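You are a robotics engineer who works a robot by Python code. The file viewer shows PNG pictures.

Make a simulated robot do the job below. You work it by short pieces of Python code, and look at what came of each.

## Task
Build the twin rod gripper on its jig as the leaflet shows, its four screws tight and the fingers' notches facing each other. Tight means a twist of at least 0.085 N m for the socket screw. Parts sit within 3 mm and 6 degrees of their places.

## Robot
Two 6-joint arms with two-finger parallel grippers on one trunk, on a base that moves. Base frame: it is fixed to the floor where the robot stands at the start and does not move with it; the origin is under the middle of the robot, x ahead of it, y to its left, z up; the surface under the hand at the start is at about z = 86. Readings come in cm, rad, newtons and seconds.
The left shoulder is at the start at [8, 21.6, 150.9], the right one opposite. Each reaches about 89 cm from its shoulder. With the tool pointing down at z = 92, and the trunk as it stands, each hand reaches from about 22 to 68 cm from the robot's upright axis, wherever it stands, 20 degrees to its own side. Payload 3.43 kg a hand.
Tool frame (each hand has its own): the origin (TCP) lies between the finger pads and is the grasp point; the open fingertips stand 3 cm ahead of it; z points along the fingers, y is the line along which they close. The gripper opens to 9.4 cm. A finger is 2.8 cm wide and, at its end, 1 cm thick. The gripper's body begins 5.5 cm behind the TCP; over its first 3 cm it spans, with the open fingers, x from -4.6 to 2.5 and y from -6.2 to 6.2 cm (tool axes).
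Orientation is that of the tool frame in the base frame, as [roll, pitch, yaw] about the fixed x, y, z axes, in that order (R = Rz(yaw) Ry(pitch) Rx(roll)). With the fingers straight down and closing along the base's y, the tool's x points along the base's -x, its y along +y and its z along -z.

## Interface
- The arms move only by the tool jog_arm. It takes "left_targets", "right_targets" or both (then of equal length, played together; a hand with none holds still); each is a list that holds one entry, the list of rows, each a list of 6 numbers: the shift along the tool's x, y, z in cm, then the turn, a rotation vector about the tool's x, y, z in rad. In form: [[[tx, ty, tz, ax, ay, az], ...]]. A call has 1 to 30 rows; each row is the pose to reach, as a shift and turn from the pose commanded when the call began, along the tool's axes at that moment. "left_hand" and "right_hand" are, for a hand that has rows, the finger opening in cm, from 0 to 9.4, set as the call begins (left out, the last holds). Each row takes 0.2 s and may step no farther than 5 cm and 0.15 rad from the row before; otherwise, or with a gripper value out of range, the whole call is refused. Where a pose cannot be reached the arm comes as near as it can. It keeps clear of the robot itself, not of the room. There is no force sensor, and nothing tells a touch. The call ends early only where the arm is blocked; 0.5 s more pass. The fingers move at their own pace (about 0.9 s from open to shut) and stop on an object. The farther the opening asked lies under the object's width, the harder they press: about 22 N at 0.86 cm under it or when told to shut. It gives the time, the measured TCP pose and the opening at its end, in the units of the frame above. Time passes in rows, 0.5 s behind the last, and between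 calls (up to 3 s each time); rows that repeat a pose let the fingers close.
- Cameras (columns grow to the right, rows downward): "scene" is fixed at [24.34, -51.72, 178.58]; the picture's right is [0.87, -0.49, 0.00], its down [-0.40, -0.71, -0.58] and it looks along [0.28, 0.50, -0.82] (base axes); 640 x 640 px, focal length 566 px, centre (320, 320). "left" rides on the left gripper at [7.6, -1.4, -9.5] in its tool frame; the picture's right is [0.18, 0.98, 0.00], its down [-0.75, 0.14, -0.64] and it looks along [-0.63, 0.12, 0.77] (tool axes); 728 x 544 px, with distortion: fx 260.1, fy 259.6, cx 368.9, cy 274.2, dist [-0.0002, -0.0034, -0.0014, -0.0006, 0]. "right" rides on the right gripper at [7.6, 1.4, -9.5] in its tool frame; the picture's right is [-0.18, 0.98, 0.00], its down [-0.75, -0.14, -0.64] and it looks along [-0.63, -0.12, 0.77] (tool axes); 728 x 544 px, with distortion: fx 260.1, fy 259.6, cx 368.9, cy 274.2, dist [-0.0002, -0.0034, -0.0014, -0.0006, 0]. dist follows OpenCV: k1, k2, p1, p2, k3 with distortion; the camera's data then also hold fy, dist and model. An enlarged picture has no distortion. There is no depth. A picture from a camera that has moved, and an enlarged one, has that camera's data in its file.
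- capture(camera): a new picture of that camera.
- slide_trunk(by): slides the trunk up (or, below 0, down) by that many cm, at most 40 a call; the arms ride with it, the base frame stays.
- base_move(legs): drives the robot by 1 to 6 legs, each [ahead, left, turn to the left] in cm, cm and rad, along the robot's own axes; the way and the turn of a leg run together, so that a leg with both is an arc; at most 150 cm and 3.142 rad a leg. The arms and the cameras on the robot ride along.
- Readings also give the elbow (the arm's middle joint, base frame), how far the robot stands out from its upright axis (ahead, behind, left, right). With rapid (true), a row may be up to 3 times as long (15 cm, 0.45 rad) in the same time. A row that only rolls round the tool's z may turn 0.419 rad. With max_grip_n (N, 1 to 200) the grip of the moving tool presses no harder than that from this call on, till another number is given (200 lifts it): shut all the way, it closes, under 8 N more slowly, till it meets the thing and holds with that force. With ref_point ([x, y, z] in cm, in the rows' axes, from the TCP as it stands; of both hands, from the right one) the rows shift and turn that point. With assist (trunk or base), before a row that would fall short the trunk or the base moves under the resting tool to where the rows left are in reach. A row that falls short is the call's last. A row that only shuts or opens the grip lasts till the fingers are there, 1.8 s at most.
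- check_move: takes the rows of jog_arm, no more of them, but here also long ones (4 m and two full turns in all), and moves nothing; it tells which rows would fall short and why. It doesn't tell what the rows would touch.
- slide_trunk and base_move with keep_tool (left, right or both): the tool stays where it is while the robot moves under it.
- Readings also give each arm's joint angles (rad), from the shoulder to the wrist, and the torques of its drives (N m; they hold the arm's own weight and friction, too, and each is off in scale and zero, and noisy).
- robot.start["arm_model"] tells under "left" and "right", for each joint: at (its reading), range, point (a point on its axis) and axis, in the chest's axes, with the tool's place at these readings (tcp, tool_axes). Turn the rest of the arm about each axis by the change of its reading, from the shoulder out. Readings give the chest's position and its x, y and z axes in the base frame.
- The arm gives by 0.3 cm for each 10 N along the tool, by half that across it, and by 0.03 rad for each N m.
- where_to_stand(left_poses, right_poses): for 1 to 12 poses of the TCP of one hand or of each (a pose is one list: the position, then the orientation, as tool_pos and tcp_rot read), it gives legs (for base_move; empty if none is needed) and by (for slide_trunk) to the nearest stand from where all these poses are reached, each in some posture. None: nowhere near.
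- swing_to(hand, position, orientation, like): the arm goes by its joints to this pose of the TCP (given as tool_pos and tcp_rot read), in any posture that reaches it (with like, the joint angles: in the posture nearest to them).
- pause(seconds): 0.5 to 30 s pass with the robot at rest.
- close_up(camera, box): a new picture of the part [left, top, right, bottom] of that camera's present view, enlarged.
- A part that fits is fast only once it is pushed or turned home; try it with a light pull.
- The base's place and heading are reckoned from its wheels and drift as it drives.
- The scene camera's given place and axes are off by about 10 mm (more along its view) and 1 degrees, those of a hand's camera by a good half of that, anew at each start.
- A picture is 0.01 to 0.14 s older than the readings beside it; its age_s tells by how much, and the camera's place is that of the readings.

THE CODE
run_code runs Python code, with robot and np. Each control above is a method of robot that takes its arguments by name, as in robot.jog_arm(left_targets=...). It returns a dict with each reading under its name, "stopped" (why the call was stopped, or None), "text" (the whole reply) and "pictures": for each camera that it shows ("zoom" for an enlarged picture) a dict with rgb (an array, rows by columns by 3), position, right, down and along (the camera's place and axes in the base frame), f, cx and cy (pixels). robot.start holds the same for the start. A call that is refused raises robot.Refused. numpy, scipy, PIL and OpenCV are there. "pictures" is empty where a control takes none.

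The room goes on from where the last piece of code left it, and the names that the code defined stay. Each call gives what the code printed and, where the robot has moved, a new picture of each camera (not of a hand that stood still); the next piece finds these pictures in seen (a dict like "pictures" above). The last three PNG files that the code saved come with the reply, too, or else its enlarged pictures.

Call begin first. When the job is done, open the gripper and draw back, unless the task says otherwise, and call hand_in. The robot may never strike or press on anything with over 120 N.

Request:
begin()

```text
The code runs in /workdir/runs/start0.
time_s: 0.0
left_tool_pos: [50.34, 50.74, 99.87]
left_tcp_rot: [3.141, 0.0, 3.141]
left_grip_width: 9.41
left_joint angles: [0.604, 0.461, 0.0, 1.241, 0.0, -1.7, -0.604]
left_joint torques: [-0.67, 19.05, 0.83, 10.54, -0.05, -0.08, -0.12]
left_elbow: [23.99, 32.66, 119.85]
right_tool_pos: [56.61, -32.87, 109.37]
right_tcp_rot: [3.142, 0.0, 3.14]
right_grip_width: 9.4
right_joint angles: [0.229, 0.463, 0.0, 1.538, 0.0, -2.002, -0.229]
right_joint torques: [0.22, 18.35, -0.07, 5.49, -0.12, -0.14, -0.12]
right_elbow: [27.09, -26.07, 120.12]
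trunk travel left (down, up): [-84.0, 0.0]
robot x, y, heading: [0.14, 0.18, 0.001]
stands out: [61.4, 33.2, 56.9, 39.1]
chest position: [0.12, -0.05, 150.82]
chest axes: [[1.0, 0.0, -0.0003], [0.0, 1.0, 0.0], [0.0003, 0.0, 1.0]]
at 0 s; pictures: scene, right, left
```

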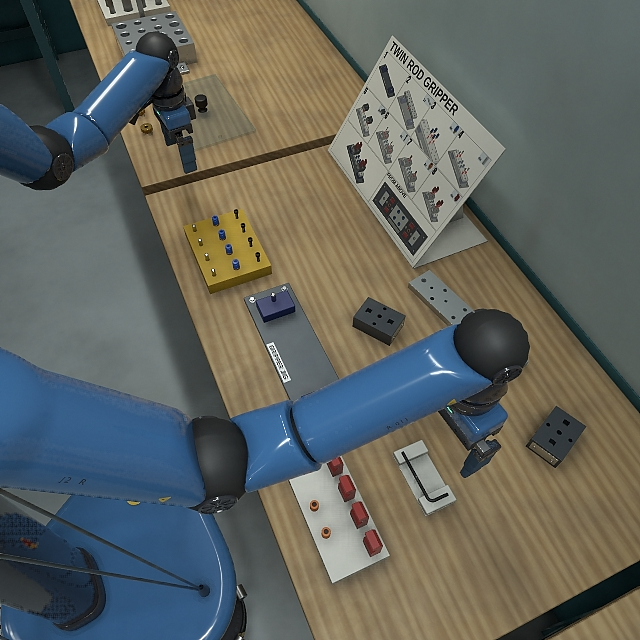

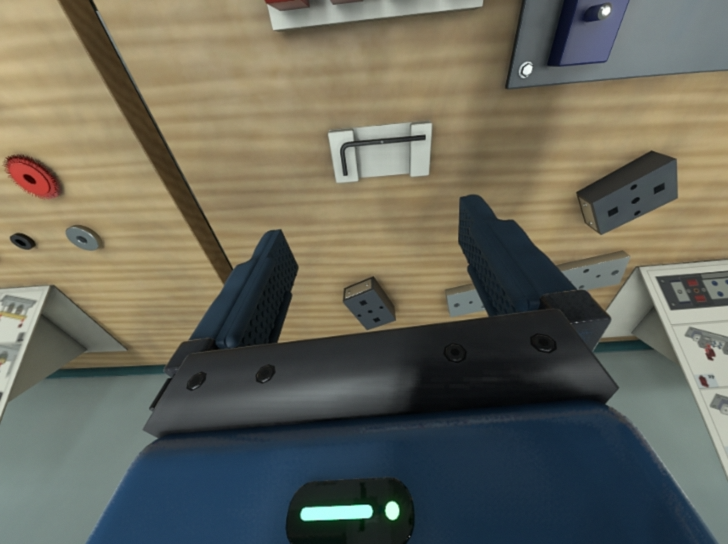

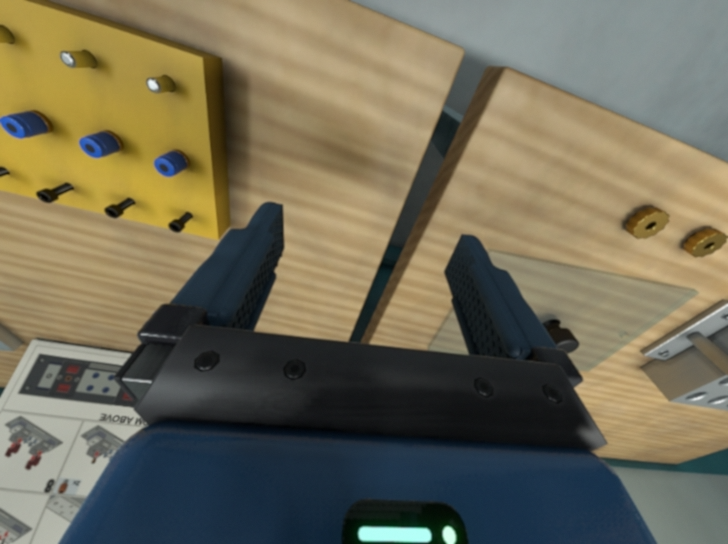

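```python
import json
from PIL import Image
print(robot.start.keys())
print(json.dumps(robot.start['arm_model'],default=lambda o:o.tolist())[:3000])
r=robot.close_up(camera='scene',box=[325,30,515,270])
Image.fromarray(r['pictures']['zoom']['rgb']).save('a.png')
print(r['pictures']['zoom']['rgb'].shape, r['text'])
```

```text
dict_keys(['stopped', 'text', 'time_s', 'left_tool_pos', 'left_tcp_rot', 'left_grip_width', 'left_joint angles', 'left_joint torques', 'left_elbow', 'right_tool_pos', 'right_tcp_rot', 'right_grip_width', 'right_joint angles', 'right_joint torques', 'right_elbow', 'trunk travel left (down, up)', 'robot x, y, heading', 'stands out', 'chest position', 'chest axes', 'pictures', 'arm_model'])
{"left": {"at": [0.60336, 0.46024, 0.0, 1.24006, 0.0, -1.70013, -0.60301], "range": [[-1.8675, 1.8675], [-1.15192, 2.16421], [0.0, 0.0], [0.03491, 2.56563], [-2.86234, 2.86234], [-2.00713, 2.00713], [-3.00197, 3.00197]], "point": [[7.96, 21.56, 10.21], [7.96, 21.56, 0.02], [11.94, 24.3, -9.72], [23.95, 32.57, -30.8], [32.65, 38.56, -33.16], [50.28, 50.71, -30.37], [50.28, 50.71, -37.37]], "axis": [[-0.0003, 0.0, 1.0], [0.5674, -0.8235, 0.0001], [0.0, 0.0, 0.0], [0.5674, -0.8235, 0.0001], [-0.8165, -0.5626, -0.1293], [0.5674, -0.8235, 0.0002], [-0.0004, 0.0, 1.0]], "slides": [false, false, false, false, false, false, false], "tcp": [50.29, 50.71, -50.87], "tool_axes": [[-1.0, -0.0003, -0.0004], [-0.0003, 1.0, 0.0], [0.0004, 0.0, -1.0]]}, "right": {"at": [0.22864, 0.46338, 0.0, 1.53833, 0.0, -2.00172, -0.22881], "range": [[-1.8675, 1.8675], [-1.15192, 2.16421], [0.0, 0.0], [0.03491, 2.56563], [-2.86234, 2.86234], [-2.00713, 2.00713], [-3.00197, 3.00197]], "point": [[7.96, -21.57, 10.21], [7.96, -21.57, 0.02], [12.7, -22.67, -9.7], [26.97, -25.99, -30.74], [37.47, -28.44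, -29.86], [56.58, -32.88, -20.83], [56.58, -32.88, -27.83]], "axis": [[0.0003, 0.0, -1.0], [-0.2267, -0.974, -0.0001], [0.0, 0.0, 0.0], [-0.2267, -0.974, -0.0001], [0.8848, -0.206, 0.418], [-0.2268, -0.974, 0.0], [0.0003, 0.0, -1.0]], "slides": [false, false, false, false, false, false, false], "tcp": [56.58, -32.88, -41.33], "tool_axes": [[-1.0, 0.0, -0.0003], [0.0, 1.0, 0.0], [0.0003, 0.0, -1.0]]}}
(640, 640, 3) 2.67 times; it has an f, cx and cy of its own
at 0 s; pictures: a.png
```

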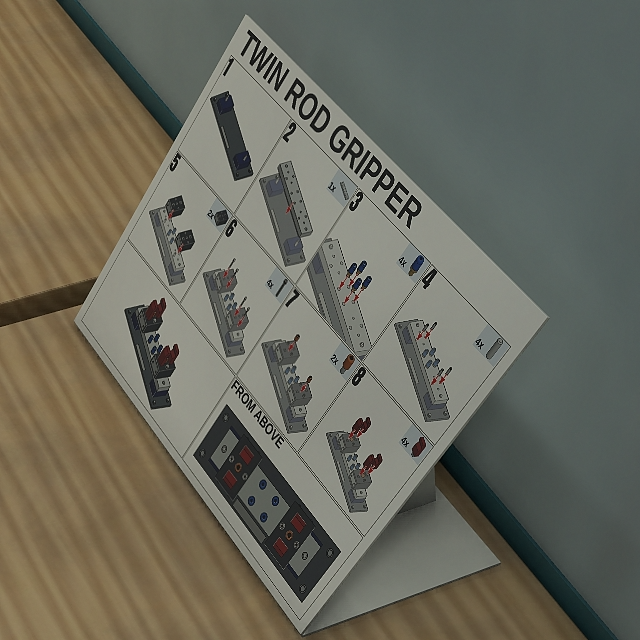

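```python
import cv2
def save(im,name): Image.fromarray(im).save(name)
z=r['pictures']['zoom']
print({k:v for k,v in z.items() if k!='rgb'})
print({k:v for k,v in robot.start['pictures']['scene'].items() if k!='rgb'})
print({k:v for k,v in robot.start['pictures']['right'].items() if k!='rgb'})
def ray(p,u,v):
    d=np.array(p['along'])+np.array(p['right'])*(u-p['cx'])/p['f']+np.array(p['down'])*(v-p['cy'])/p.get('fy',p['f'])
    return np.array(p['position'],float),d/np.linalg.norm(d)
def proj(p,X):
    X=np.asarray(X,float)-np.array(p['position'])
    zz=X@np.array(p['along'])
    return np.stack([p['cx']+p['f']*(X@np.array(p['right']))/zz,p['cy']+p.get('fy',p['f'])*(X@np.array(p['down']))/zz],-1)
def onz(p,u,v,z):
    o,d=ray(p,u,v); return o+d*(z-o[2])/d[2]
cs=np.array([[247,14],[548,318],[303,635],[75,324]],np.float32)
W,H=1500,1400
Hm=cv2.getPerspectiveTransform(np.array([[0,0],[W,0],[W,H],[0,H]],np.float32),cs)
uu,vv=np.meshgrid(np.arange(W),np.arange(H))
q=cv2.perspectiveTransform(np.stack([uu,vv],-1).astype(np.float32),Hm)
D=np.array(z['along'])+np.array(z['right'])*((q[...,0:1]-z['cx'])/z['f'])+np.array(z['down'])*((q[...,1:2]-z['cy'])/z['f'])
X=np.array(z['position'])+100*D
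out=np.zeros((H,W,3),np.uint8)
for x0 in (325,415):
  for y0 in (30,110,170):
    t=robot.close_up(camera='scene',box=[x0,y0,x0+104,y0+104])['pictures']['zoom']
    m=proj(t,X).astype(np.float32)
    ok=(m>=1).all(-1)&(m<=638).all(-1)
    out[ok]=cv2.remap(t['rgb'],m[...,0],m[...,1],cv2.INTER_CUBIC)[ok]
out=np.clip(out*1.6,0,255).astype(np.uint8)
save(out,'leaf.png')
```

```text
{'position': array([ 24.34, -51.72, 178.58]), 'right': array([ 0.8708, -0.4916,  0.    ]), 'down': array([-0.4014, -0.711 , -0.5774]), 'along': array([ 0.2839,  0.5028, -0.8164]), 'f': 1510.2, 'cx': 53.3, 'cy': 773.3, 'age_s': 0.086}
{'position': array([ 24.34, -51.72, 178.58]), 'right': array([ 0.8708, -0.4916,  0.    ]), 'down': array([-0.4014, -0.711 , -0.5774]), 'along': array([ 0.2839,  0.5028, -0.8164]), 'f': 566.3, 'cx': 320.0, 'cy': 320.0, 'age_s': 0.086}
{'position': array([ 49.03, -31.32, 118.88]), 'right': array([ 0.1841,  0.9829, -0.0011]), 'down': array([ 0.7535, -0.1405,  0.6422]), 'along': array([ 0.631 , -0.119 , -0.7665]), 'f': 260.1, 'cx': 368.9, 'cy': 274.2, 'fy': 259.6, 'dist': array([-0.0002, -0.0034, -0.0014, -0.0006,  0.    ]), 'model': 'radial', 'age_s': 0.084}
at 0 s; pictures: leaf.png
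```

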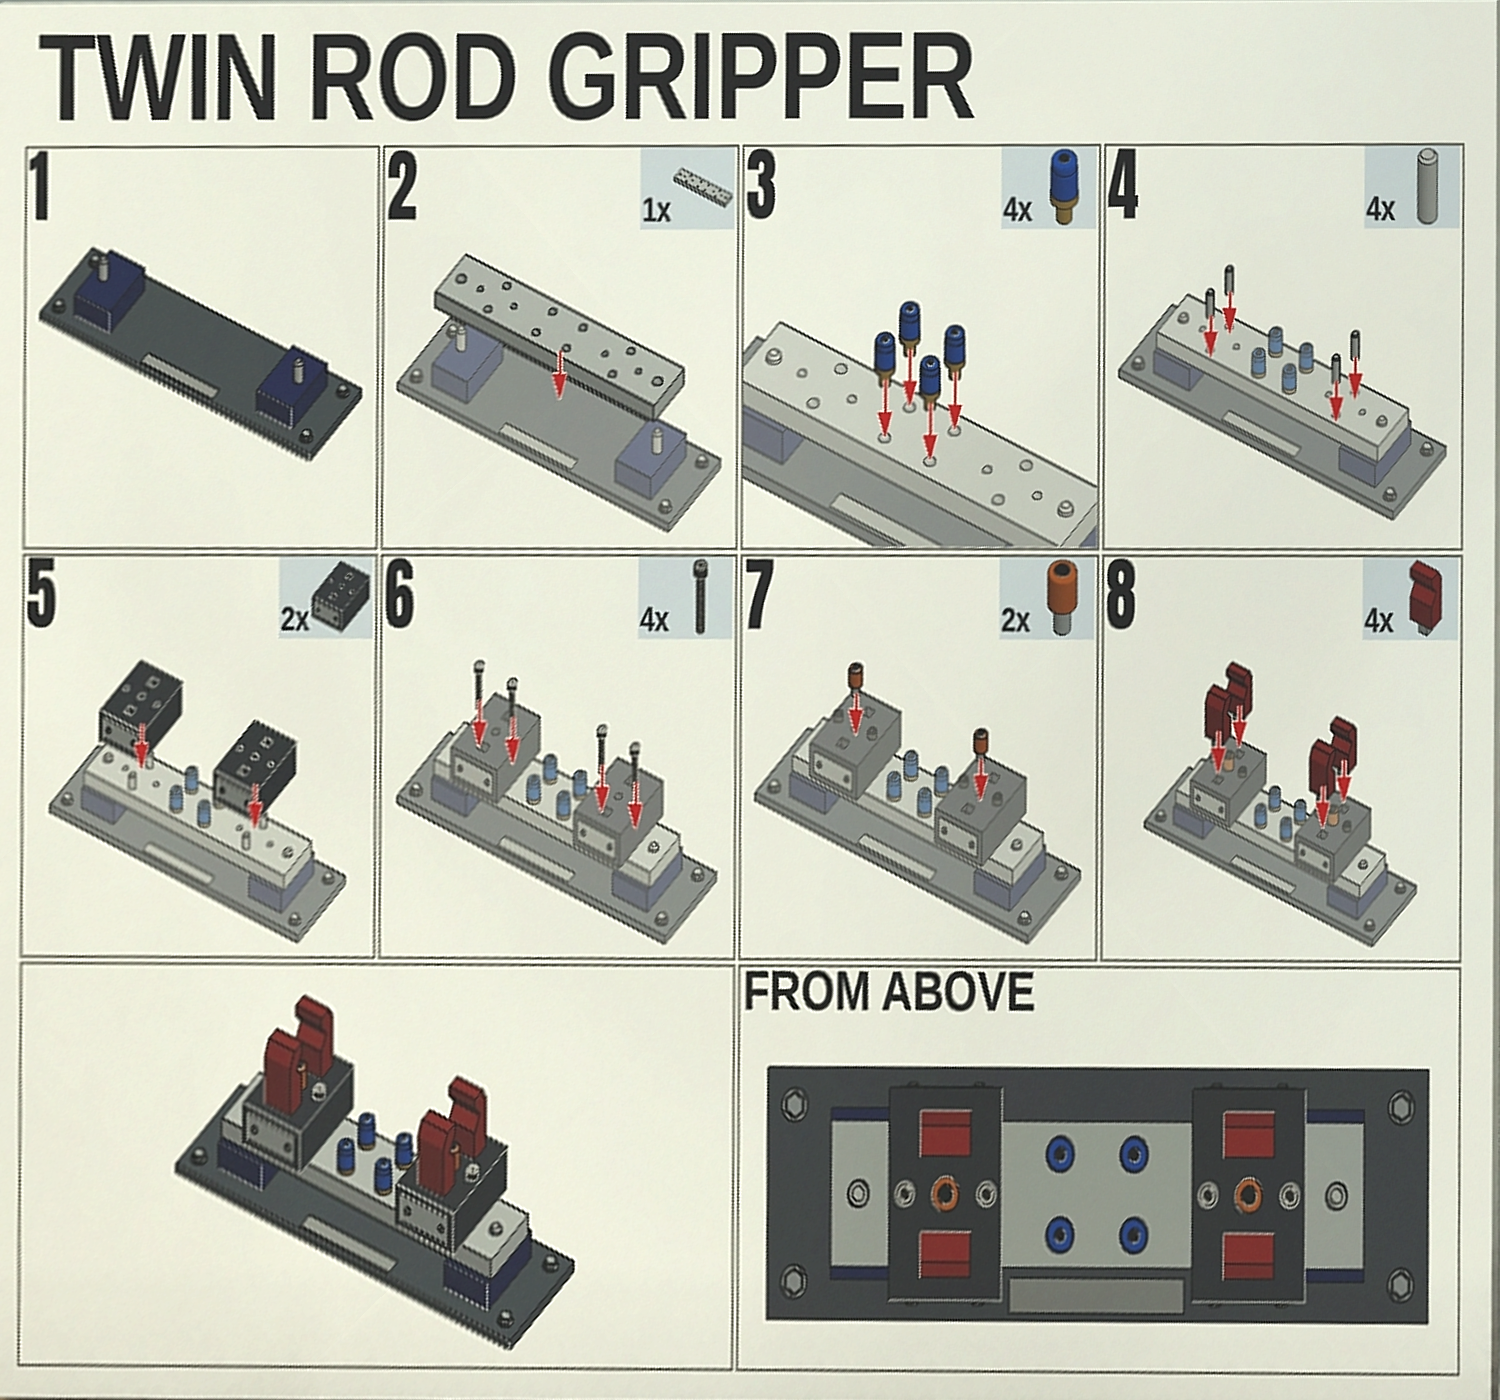

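```python
def zoom(cam,box):
    return robot.close_up(camera=cam,box=[float(b) for b in box])['pictures']['zoom']
def tile(ims,cols=None):
    cols=cols or len(ims)
    h=max(i.shape[0] for i in ims); w=max(i.shape[1] for i in ims)
    rows=(len(ims)+cols-1)//cols
    o=np.zeros((rows*h,cols*w,3),np.uint8)
    for k,i in enumerate(ims):
        o[(k//cols)*h:(k//cols)*h+i.shape[0],(k%cols)*w:(k%cols)*w+i.shape[1]]=i
    return o
zs=[zoom('scene',b) for b in ([175,195,281,301],[235,275,355,395],[345,255,475,385],[285,445,425,585],[370,425,476,531],[505,385,611,491])]
save(tile([z['rgb'] for z in zs],3),'a.png')
```

```text
at 0 s; pictures: a.png
```

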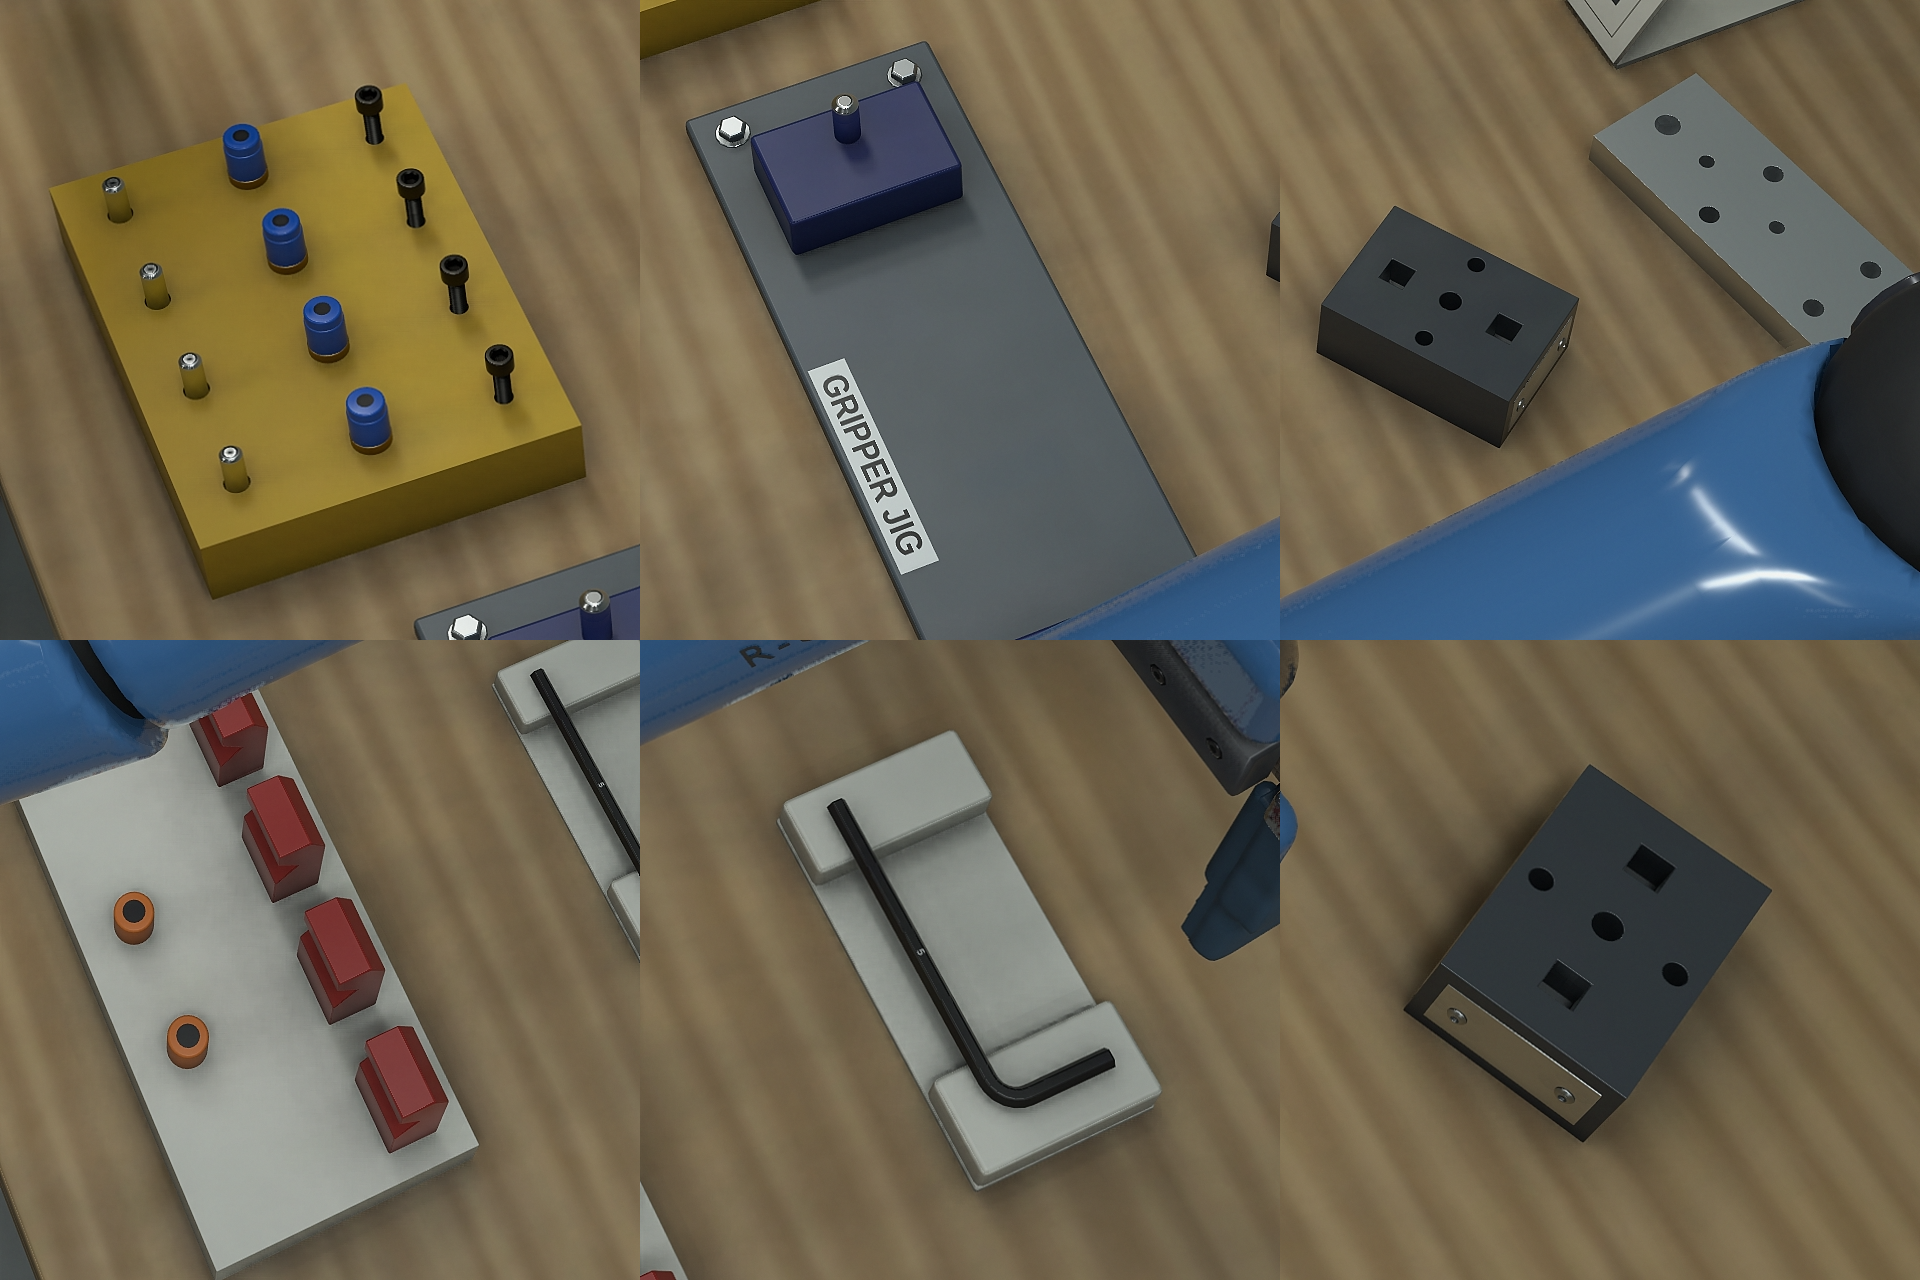

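```python
from scipy.spatial.transform import Rotation as Rot
np.set_printoptions(precision=3,suppress=True,linewidth=160)
S=robot.start['pictures']['scene']
for n,(u,v,z) in dict(yellow=(228,245,89),jigpinL=(273,294,91),body1=(379,315,89.5),plate=(441,295,87.5),body2=(557,432,89.5),key=(424,477,88),white=(340,520,88),leafL=(329,151,86),leafR=(415,268,86),edge1=(143,190,86),edge2=(312,638,86)).items():
    print(n,onz(S,u,v,z))
ST={k:v for k,v in robot.start.items() if k not in('pictures','arm_model')}
def upd(r):
    for k,v in r.items():
        if k not in('pictures',): ST[k]=v
    return r
def pose(h):
    return np.array(ST[h+'_tool_pos'],float),Rot.from_euler('xyz',ST[h+'_tcp_rot']).as_matrix()
R0=np.diag([-1.,1,-1])
def Rz(a): return Rot.from_rotvec([0,0,a]).as_matrix()
def Ry(a): return Rot.from_rotvec([0,a,0]).as_matrix()
def Rx(a): return Rot.from_rotvec([a,0,0]).as_matrix()
def Rd(yaw_deg=0,tilt_deg=0): # tilt>0: fingers lean toward the camera side's opposite (forward at yaw 0)
    return Rz(np.radians(yaw_deg))@Ry(-np.radians(tilt_deg))@R0
print(ST['left_tool_pos'],ST['left_tcp_rot'],ST['left_joint angles'],ST['left_joint torques'],ST['left_grip_width'])
import inspect
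print([m for m in dir(robot) if not m.startswith('_')])
```

```text
yellow [48.019 30.221 89.   ]
jigpinL [49.848 12.172 91.   ]
body1 [65.862 -1.447 89.5  ]
plate [80.501 -2.3   87.5  ]
body2 [ 78.802 -36.745  89.5  ]
key [ 55.187 -31.739  88.   ]
white [ 39.689 -30.917  88.   ]
leafL [84.355 49.927 86.   ]
leafR [80.957  7.174 86.   ]
edge1 [38.402 59.247 86.   ]
edge2 [ 28.09  -42.752  86.   ]
[50.34, 50.74, 99.87] [3.141, 0.0, 3.141] [0.604, 0.461, 0.0, 1.241, 0.0, -1.7, -0.604] [-0.67, 19.05, 0.83, 10.54, -0.05, -0.08, -0.12] 9.41
['Refused', 'start']
at 0 s; pictures: none, as the robot has not moved
```

```python
CMD={h:pose(h) for h in('left','right')}
PIC={}
def _do(h,rows,grip=None,**kw):
    a={h+'_targets':[[list(map(float,r)) for r in rows]]}
    if grip is not None: a[h+'_hand']=float(grip)
    r=robot.jog_arm(**a,**kw); upd(r); PIC.update(r.get('pictures') or {})
    p,R=CMD[h]; l=np.array(rows[-1],float)
    if r['stopped']:
        print('STOPPED',r['stopped']); CMD[h]=pose(h)
    else:
        CMD[h]=(p+R@l[:3],R@Rot.from_rotvec(l[3:]).as_matrix())
    return r
def rel(h,p,R):
    pc,Rc=CMD[h]
    return np.r_[Rc.T@(np.asarray(p,float)-pc),Rot.from_matrix(Rc.T@R).as_rotvec()]
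def go(h,p=None,R=None,step=3.0,astep=0.12,grip=None,hold=0,**kw):
    pc,Rc=CMD[h]
    p=pc if p is None else np.asarray(p,float); R=Rc if R is None else R
    d=rel(h,p,R)
    n=int(max(1,np.ceil(np.linalg.norm(d[:3])/step),np.ceil(np.linalg.norm(d[3:])/astep)))
    P=[(pc+(p-pc)*k/n,Rc@Rot.from_rotvec(d[3:]*k/n).as_matrix()) for k in range(1,n+1)]+[(p,R)]*hold
    return path(h,P,grip,**kw)
def path(h,P,grip=None,**kw):
    for i in range(0,len(P),30):
        r=_do(h,[rel(h,a,b) for a,b in P[i:i+30]],grip if i==0 else None,**kw)
        if r['stopped']: break
    return r
def err(h):
    p,R=pose(h); pc,Rc=CMD[h]
    return p-pc,Rot.from_matrix(R@Rc.T).as_rotvec()
def st(h):
    e=err(h)
    print(h,'pos',pose(h)[0],'err',e[0],e[1],'grip',ST[h+'_grip_width'],'q',ST[h+'_joint angles'],'tq',ST[h+'_joint torques'],'t',ST['time_s'])
r=go('right',[56,-20,112],Rd(0));st('right');print(r['text'])
r=go('right',[52,-5,108],Rd(0));st('right')
```

```text
right pos [ 56.56 -31.24 109.57] err [  0.56 -11.24  -2.43] [-0.     0.    -0.002] grip 9.4 q [0.195, 0.456, 0.0, 1.557, 0.0, -2.012, -0.195] tq [-0.13, 18.61, 0.04, 5.49, -0.01, -0.19, -0.1] t 1.0
time_s: 1.0
left_tool_pos: [50.37, 50.7, 99.85]
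left_tcp_rot: [3.141, 0.0, 3.141]
left_grip_width: 9.41
left_joint angles: [0.604, 0.461, 0.0, 1.237, 0.0, -1.698, -0.602]
left_joint torques: [-0.49, 19.15, 0.81, 10.71, -0.08, -0.1, -0.08]
left_elbow: [23.91, 32.59, 120.07]
right_tool_pos: [56.56, -31.24, 109.57]
right_tcp_rot: [3.142, 0.0, 3.14]
right_grip_width: 9.4
right_joint angles: [0.195, 0.456, 0.0, 1.557, 0.0, -2.012, -0.195]
right_joint torques: [-0.13, 18.61, 0.04, 5.49, -0.01, -0.19, -0.1]
right_elbow: [26.96, -25.29, 120.01]
right hand out of reach, approached as far as the arm can: row 1 (row 1: joint 5 at its end (1 is at the shoulder); short by 1.0 cm and 0.0 rad)
right joints allow a turn about the tool's z of: [3.142, -2.793]
trunk travel left (down, up): [-84.0, 0.0]
robot x, y, heading: [0.14, 0.18, 0.001]
stands out: [61.3, 33.2, 56.9, 37.4]
chest position: [-0.03, -0.05, 150.75]
chest axes: [[1.0, 0.0, -0.0003], [0.0, 1.0, 0.0003], [0.0003, -0.0003, 1.0]]
right pos [ 52.62 -16.18 105.63] err [  0.62 -11.18  -2.37] [-0.     0.    -0.002] grip 9.4 q [-0.12, 0.297, 0.0, 1.67, -0.002, -1.969, 0.12] tq [0.17, 15.55, 0.11, 5.4, -0.01, -0.21, -0.08] t 2.8
at 3 s; pictures: scene, right
```

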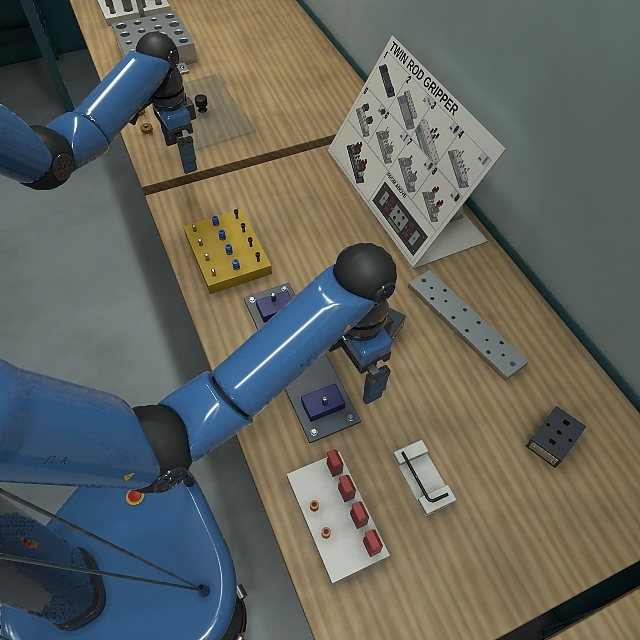

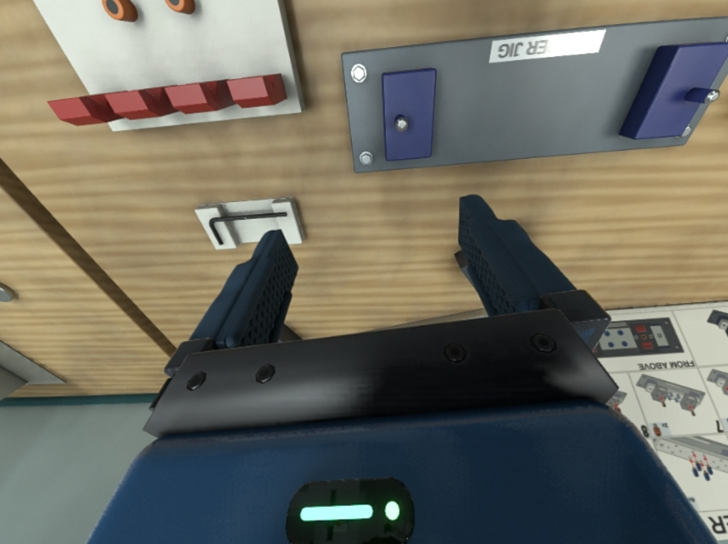

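```python
from scipy.optimize import least_squares
AM=robot.start['arm_model']
def chest():
    return np.array(ST['chest position'],float),np.array(ST['chest axes'],float).T
def fk(h,q,full=False):
    m=AM[h]; R=np.eye(3); t=np.zeros(3); pts=[]
    for i in range(7):
        a=np.array(m['axis'][i]); c=np.array(m['point'][i]); pts.append(R@c+t)
        if np.linalg.norm(a)<.5: continue
        Ri=Rot.from_rotvec(a/np.linalg.norm(a)*(q[i]-m['at'][i])).as_matrix()
        t=R@(c-Ri@c)+t; R=R@Ri
    cp,cR=chest()
    p=cp+cR@(R@np.array(m['tcp'])+t); Rt=cR@R@np.array(m['tool_axes']).T
    return (p,Rt,[cp+cR@x for x in pts]) if full else (p,Rt)
IDX=[0,1,3,4,5,6]
def ik(h,p,R,q0=None):
    q0=np.array(ST[h+'_joint angles'] if q0 is None else q0,float)
    def f(x):
        q=np.zeros(7); q[IDX]=x; a,b=fk(h,q)
        return np.r_[(a-p)/20,Rot.from_matrix(b@R.T).as_rotvec()]
    s=least_squares(f,q0[IDX],method='lm'); q=np.zeros(7); q[IDX]=s.x
    rg=np.array(AM[h]['range']); mar=np.minimum(q-rg[:,0],rg[:,1]-q)[IDX].min()
    return q,(mar if np.abs(s.fun).max()<1e-3 else -9)
def _do(h,rows,grip=None,**kw):
    a={h+'_targets':[[list(map(float,r)) for r in rows]]}
    if grip is not None: a[h+'_hand']=float(grip)
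    r=robot.jog_arm(**a,**kw); upd(r); PIC.update(r.get('pictures') or {})
    p,R=CMD[h]; l=np.array(rows[-1],float)
    if r['stopped'] or 'out of reach' in r['text']:
        print('STOPPED',r['stopped'],[x for x in r['text'].split('\n') if 'reach' in x or 'block' in x]); CMD[h]=pose(h)
        raise RuntimeError('move ended early')
    CMD[h]=(p+R@l[:3],R@Rot.from_rotvec(l[3:]).as_matrix())
    return r
def path(h,P,grip=None,check=True,**kw):
    if check:
        q=None
        for a,b in P[::2]+P[-1:]:
            q,m=ik(h,a,b,q)
            if m<0.012: raise RuntimeError(f'unreachable {a} q={q} m={m}')
    for i in range(0,len(P),30):
        r=_do(h,[rel(h,a,b) for a,b in P[i:i+30]],grip if i==0 else None,**kw)
    return r
CMD['right']=(pose('right')[0],Rd(0))
for h in('left','right'):
    print(fk(h,ST[h+'_joint angles'])[0],pose(h)[0])
for x in (35,40,45,50,60,66,70):
    print(x,[round(ik('right',np.array([x,-5,z]),Rd(0))[1],2) for z in (90,95,100,103,106,109,112)])
print(robot.where_to_stand(right_poses=[[80,-12,89,np.pi,0,np.pi],[79,-37,90,np.pi,0,np.pi],[38,-30,92,np.pi,0,np.pi],[48,0,103,np.pi,0,np.pi]])['text'])
```

```text
[50.253 50.739 99.816] [50.36 50.73 99.83]
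[ 52.448 -16.25  105.533] [ 52.62 -16.18 105.63]
35 [np.float64(0.44), np.float64(0.28), np.float64(0.13), np.float64(0.03), np.float64(-0.07), np.float64(-0.17), np.float64(-0.27)]
40 [np.float64(0.45), np.float64(0.29), np.float64(0.14), np.float64(0.04), np.float64(-0.05), np.float64(-0.15), np.float64(-0.24)]
45 [np.float64(0.48), np.float64(0.32), np.float64(0.16), np.float64(0.07), np.float64(-0.02), np.float64(-0.11), np.float64(-0.2)]
50 [np.float64(0.53), np.float64(0.36), np.float64(0.21), np.float64(0.12), np.float64(0.03), np.float64(-0.06), np.float64(-0.14)]
60 [np.float64(0.43), np.float64(0.56), np.float64(0.38), np.float64(0.28), np.float64(0.19), np.float64(0.11), np.float64(0.03)]
66 [-9, -9, np.float64(0.5), np.float64(0.48), np.float64(0.37), np.float64(0.27), np.float64(0.19)]
70 [-9, -9, -9, -9, -9, np.float64(0.48), np.float64(0.36)]
legs: None
by: None
at 3 s; pictures: scene
```

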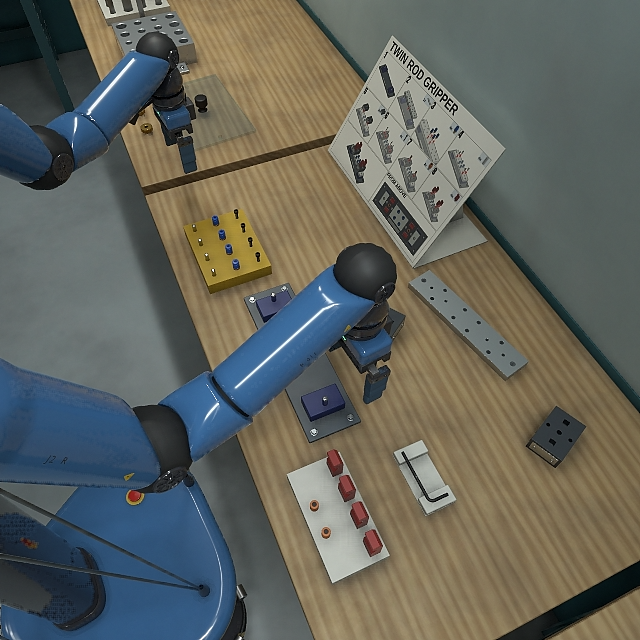

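```python
CMD['left']=(pose('left')[0],Rd(0))
r=go('left',[24,55,100],Rd(-50,10));st('left')
print(onz(S,232,600,30),onz(S,232,600,20),onz(S,232,600,40))
for n,(u,v,z) in dict(p1=(408,278,87.5),p2=(426,270,87.5),p3=(528,362,87.5),p4=(507,377,87.5),pinR=(324,398,91)).items(): print(n,onz(S,u,v,z))
```

```text
left pos [23.83 54.99 99.99] err [-0.17 -0.01 -0.01] [-0.004 -0.001 -0.002] grip 9.41 q [1.213, 0.094, 0.0, 1.752, 0.162, -1.929, -2.037] tq [-1.12, 12.86, 0.81, 10.17, 0.07, -0.2, -0.1] t 5.1
[ 17.613 -21.024  30.   ] [ 17.161 -18.958  20.   ] [ 18.066 -23.09   40.   ]
p1 [77.203  4.693 87.5  ]
p2 [81.735  4.63  87.5  ]
p3 [ 85.183 -23.152  87.5  ]
p4 [ 79.648 -23.714  87.5  ]
pinR [ 47.289 -12.482  91.   ]
at 5 s; pictures: scene, left
```

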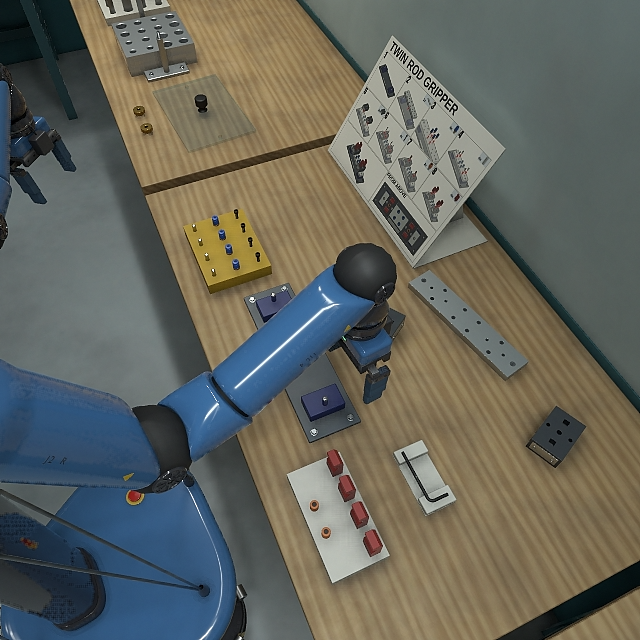

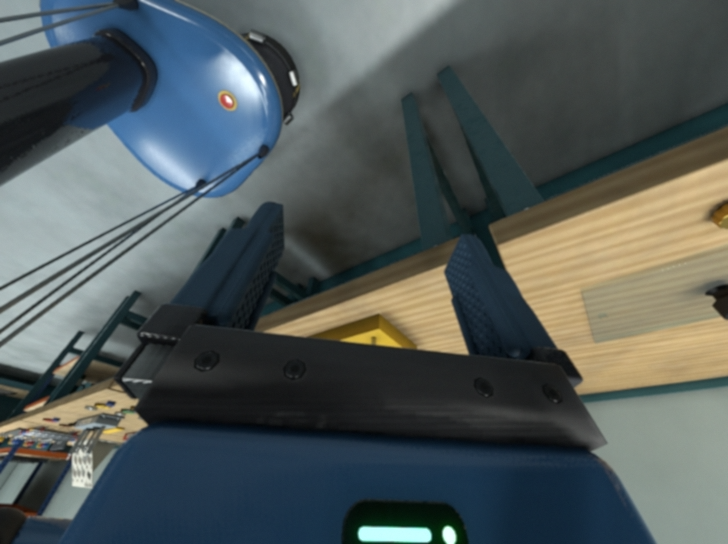

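```python
r=go('left',[30,45,102],Rd(0));st('left')
def sync(h=None):
    for k in ([h] if h else ['left','right']): CMD[k]=pose(k)
r=upd(robot.base_move(legs=[[11,0,0]])); print(r['text']); sync()
```

```text
left pos [ 29.78  45.01 101.96] err [-0.22  0.01 -0.04] [-0.004 -0.     0.005] grip 9.41 q [0.82, -0.068, 0.0, 2.011, 0.0, -1.944, -0.815] tq [-1.36, 8.11, 0.81, 10.67, -0.13, -0.08, -0.11] t 7.2
time_s: 9.0
left_tool_pos: [40.95, 45.14, 102.09]
left_tcp_rot: [-3.14, 0.002, -3.139]
left_grip_width: 9.41
left_joint angles: [0.82, -0.07, 0.0, 2.012, 0.0, -1.943, -0.819]
left_joint torques: [-0.46, 8.63, 0.93, 10.81, 0.07, -0.01, -0.13]
left_elbow: [19.94, 22.4, 114.77]
right_tool_pos: [63.7, -16.14, 105.6]
right_tcp_rot: [-3.141, 0.005, -3.14]
right_grip_width: 9.4
right_joint angles: [-0.12, 0.295, 0.0, 1.672, 0.0, -1.965, 0.12]
right_joint torques: [0.18, 15.12, -0.29, 6.22, -0.14, -0.12, -0.06]
right_elbow: [33.17, -19.82, 117.25]
trunk travel left (down, up): [-84.0, 0.0]
robot x, y, heading: [11.19, 0.03, 0.003]
stands out: [57.0, 37.4, 51.2, 30.4]
chest position: [10.98, 0.03, 150.89]
chest axes: [[1.0, 0.0005, 0.0018], [-0.0005, 1.0, -0.0001], [-0.0018, 0.0001, 1.0]]
at 9 s; pictures: scene, right, left
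```

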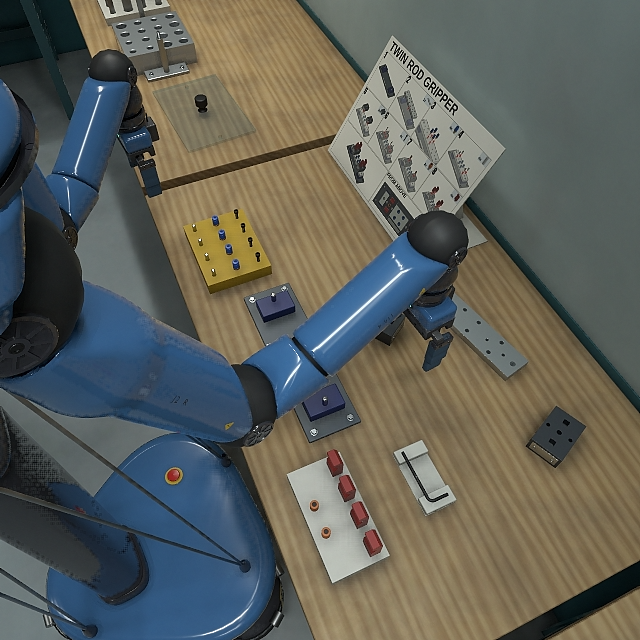

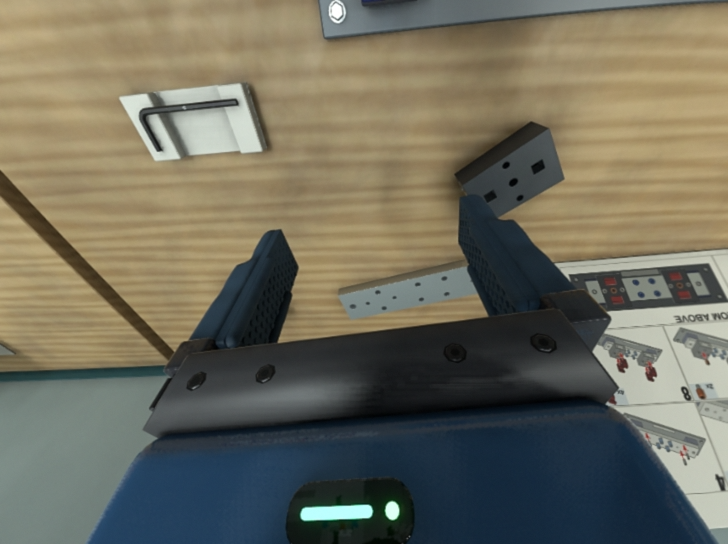

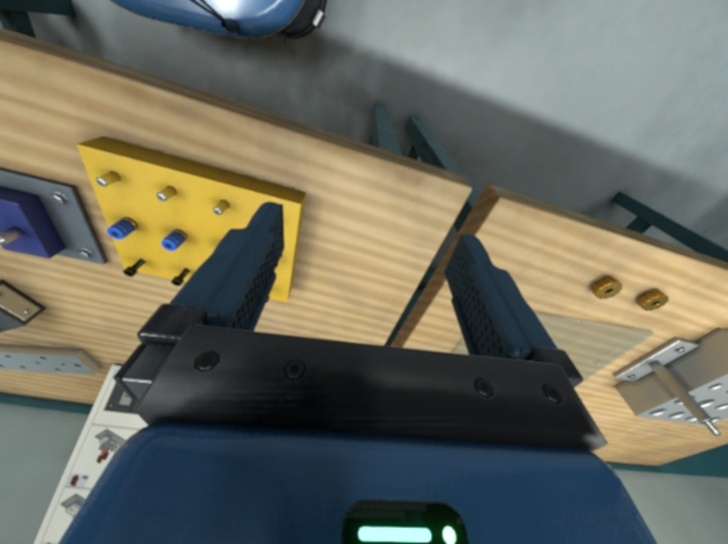

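```python
CAL={'left':np.zeros(6),'right':np.zeros(6),'scene':np.zeros(6)}
def camT(p,cal=None):
    c=CAL[p['cam']] if cal is None else cal
    Rc=np.array([p['right'],p['down'],p['along']]).T
    U,_,Vt=np.linalg.svd(Rc); Rc=U@Vt
    return np.array(p['position'])+Rc@c[:3],Rc@Rot.from_rotvec(c[3:6]).as_matrix()
def proj(p,X,cal=None):
    o,Rc=camT(p,cal); Y=(np.asarray(X,float)-o)@Rc
    return np.stack([p['cx']+p['f']*Y[...,0]/Y[...,2],p['cy']+p.get('fy',p['f'])*Y[...,1]/Y[...,2]],-1)
def ray(p,u,v,cal=None):
    o,Rc=camT(p,cal); d=Rc@np.array([(u-p['cx'])/p['f'],(v-p['cy'])/p.get('fy',p['f']),1]); return o,d/np.linalg.norm(d)
def onz(p,u,v,z):
    o,d=ray(p,u,v); return o+d*(z-o[2])/d[2]
def zoom(cam,box):
    r=robot.close_up(camera=cam,box=[float(b) for b in box]); z=dict(r['pictures']['zoom']); z['cam']=cam
    if cam!='scene': z['tcp']=pose(cam); z['grip']=ST[cam+'_grip_width']
    return z
def cap(cam):
    r=robot.capture(camera=cam); z=dict(r['pictures'][cam]); z['cam']=cam
    if cam!='scene': z['tcp']=pose(cam); z['grip']=ST[cam+'_grip_width']
    return z
def shot(cam,X,pad=1.0,minw=122):
    c=cap(cam); X=np.atleast_2d(np.array(X,float))
    Y=np.concatenate([X+np.array(d)*pad for d in([1,0,0],[-1,0,0],[0,1,0],[0,-1,0],[0,0,1],[0,0,-1])])
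    uv=proj(c,Y); H,W=c['rgb'].shape[:2]
    lo=np.clip(uv.min(0),0,[W,H]); hi=np.clip(uv.max(0),0,[W,H]); m=(lo+hi)/2
    w=min(W,max(hi[0]-lo[0],(hi[1]-lo[1])*W/H,minw)); hh=w*H/W
    x0=np.clip(m[0]-w/2,0,W-w); y0=np.clip(m[1]-hh/2,0,H-hh)
    return zoom(cam,[x0,y0,x0+w,y0+hh])
def goto(h,p=None,R=None,tol=0.04,n=2,**kw):
    # free-air move with correction from the measured pose; CMD is re-based so that it names the true pose
    p=CMD[h][0] if p is None else np.asarray(p,float); R=CMD[h][1] if R is None else R
    r=go(h,p,R,**kw)
    for i in range(n):
        e,a=err(h)
        if np.linalg.norm(e)<tol and np.linalg.norm(a)<0.003: break
        CMD[h]=pose(h); r=go(h,p,R)
    return r
goto('right',[76,-12,101],Rd(0,8));st('right')
z=shot('right',[[79.5,4.6,87.5],[82.4,-23.4,87.5]],2)
print({k:v for k,v in z.items() if k!='rgb'},z['rgb'].shape)
z2=shot('right',[[81,-9.4,87.5]],4)
save(tile([z['rgb'],z2['rgb']]),'a.png')
```

```text
right pos [ 76.14 -11.97 100.92] err [ 0.14  0.03 -0.08] [ 0.007  0.004 -0.002] grip 9.4 q [-0.171, 0.578, 0.0, 1.068, -0.014, -1.51, 0.171] tq [-0.06, 21.09, -0.17, 5.77, -0.19, 0.1, -0.18] t 11.7
{'position': array([ 67.45, -10.61, 109.28]), 'right': array([0.183, 0.983, 0.034]), 'down': array([ 0.66 , -0.148,  0.737]), 'along': array([ 0.729, -0.113, -0.675]), 'f': 549.9, 'cx': 254.1, 'cy': 458.3, 'age_s': 0.076, 'cam': 'right', 'tcp': (array([ 76.14, -11.97, 100.92]), array([[-0.991,  0.002,  0.136],
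       [ 0.003,  1.   ,  0.006],
       [-0.136,  0.007, -0.991]])), 'grip': 9.4} (543, 728, 3)
at 12 s; pictures: scene, right, a.png
```

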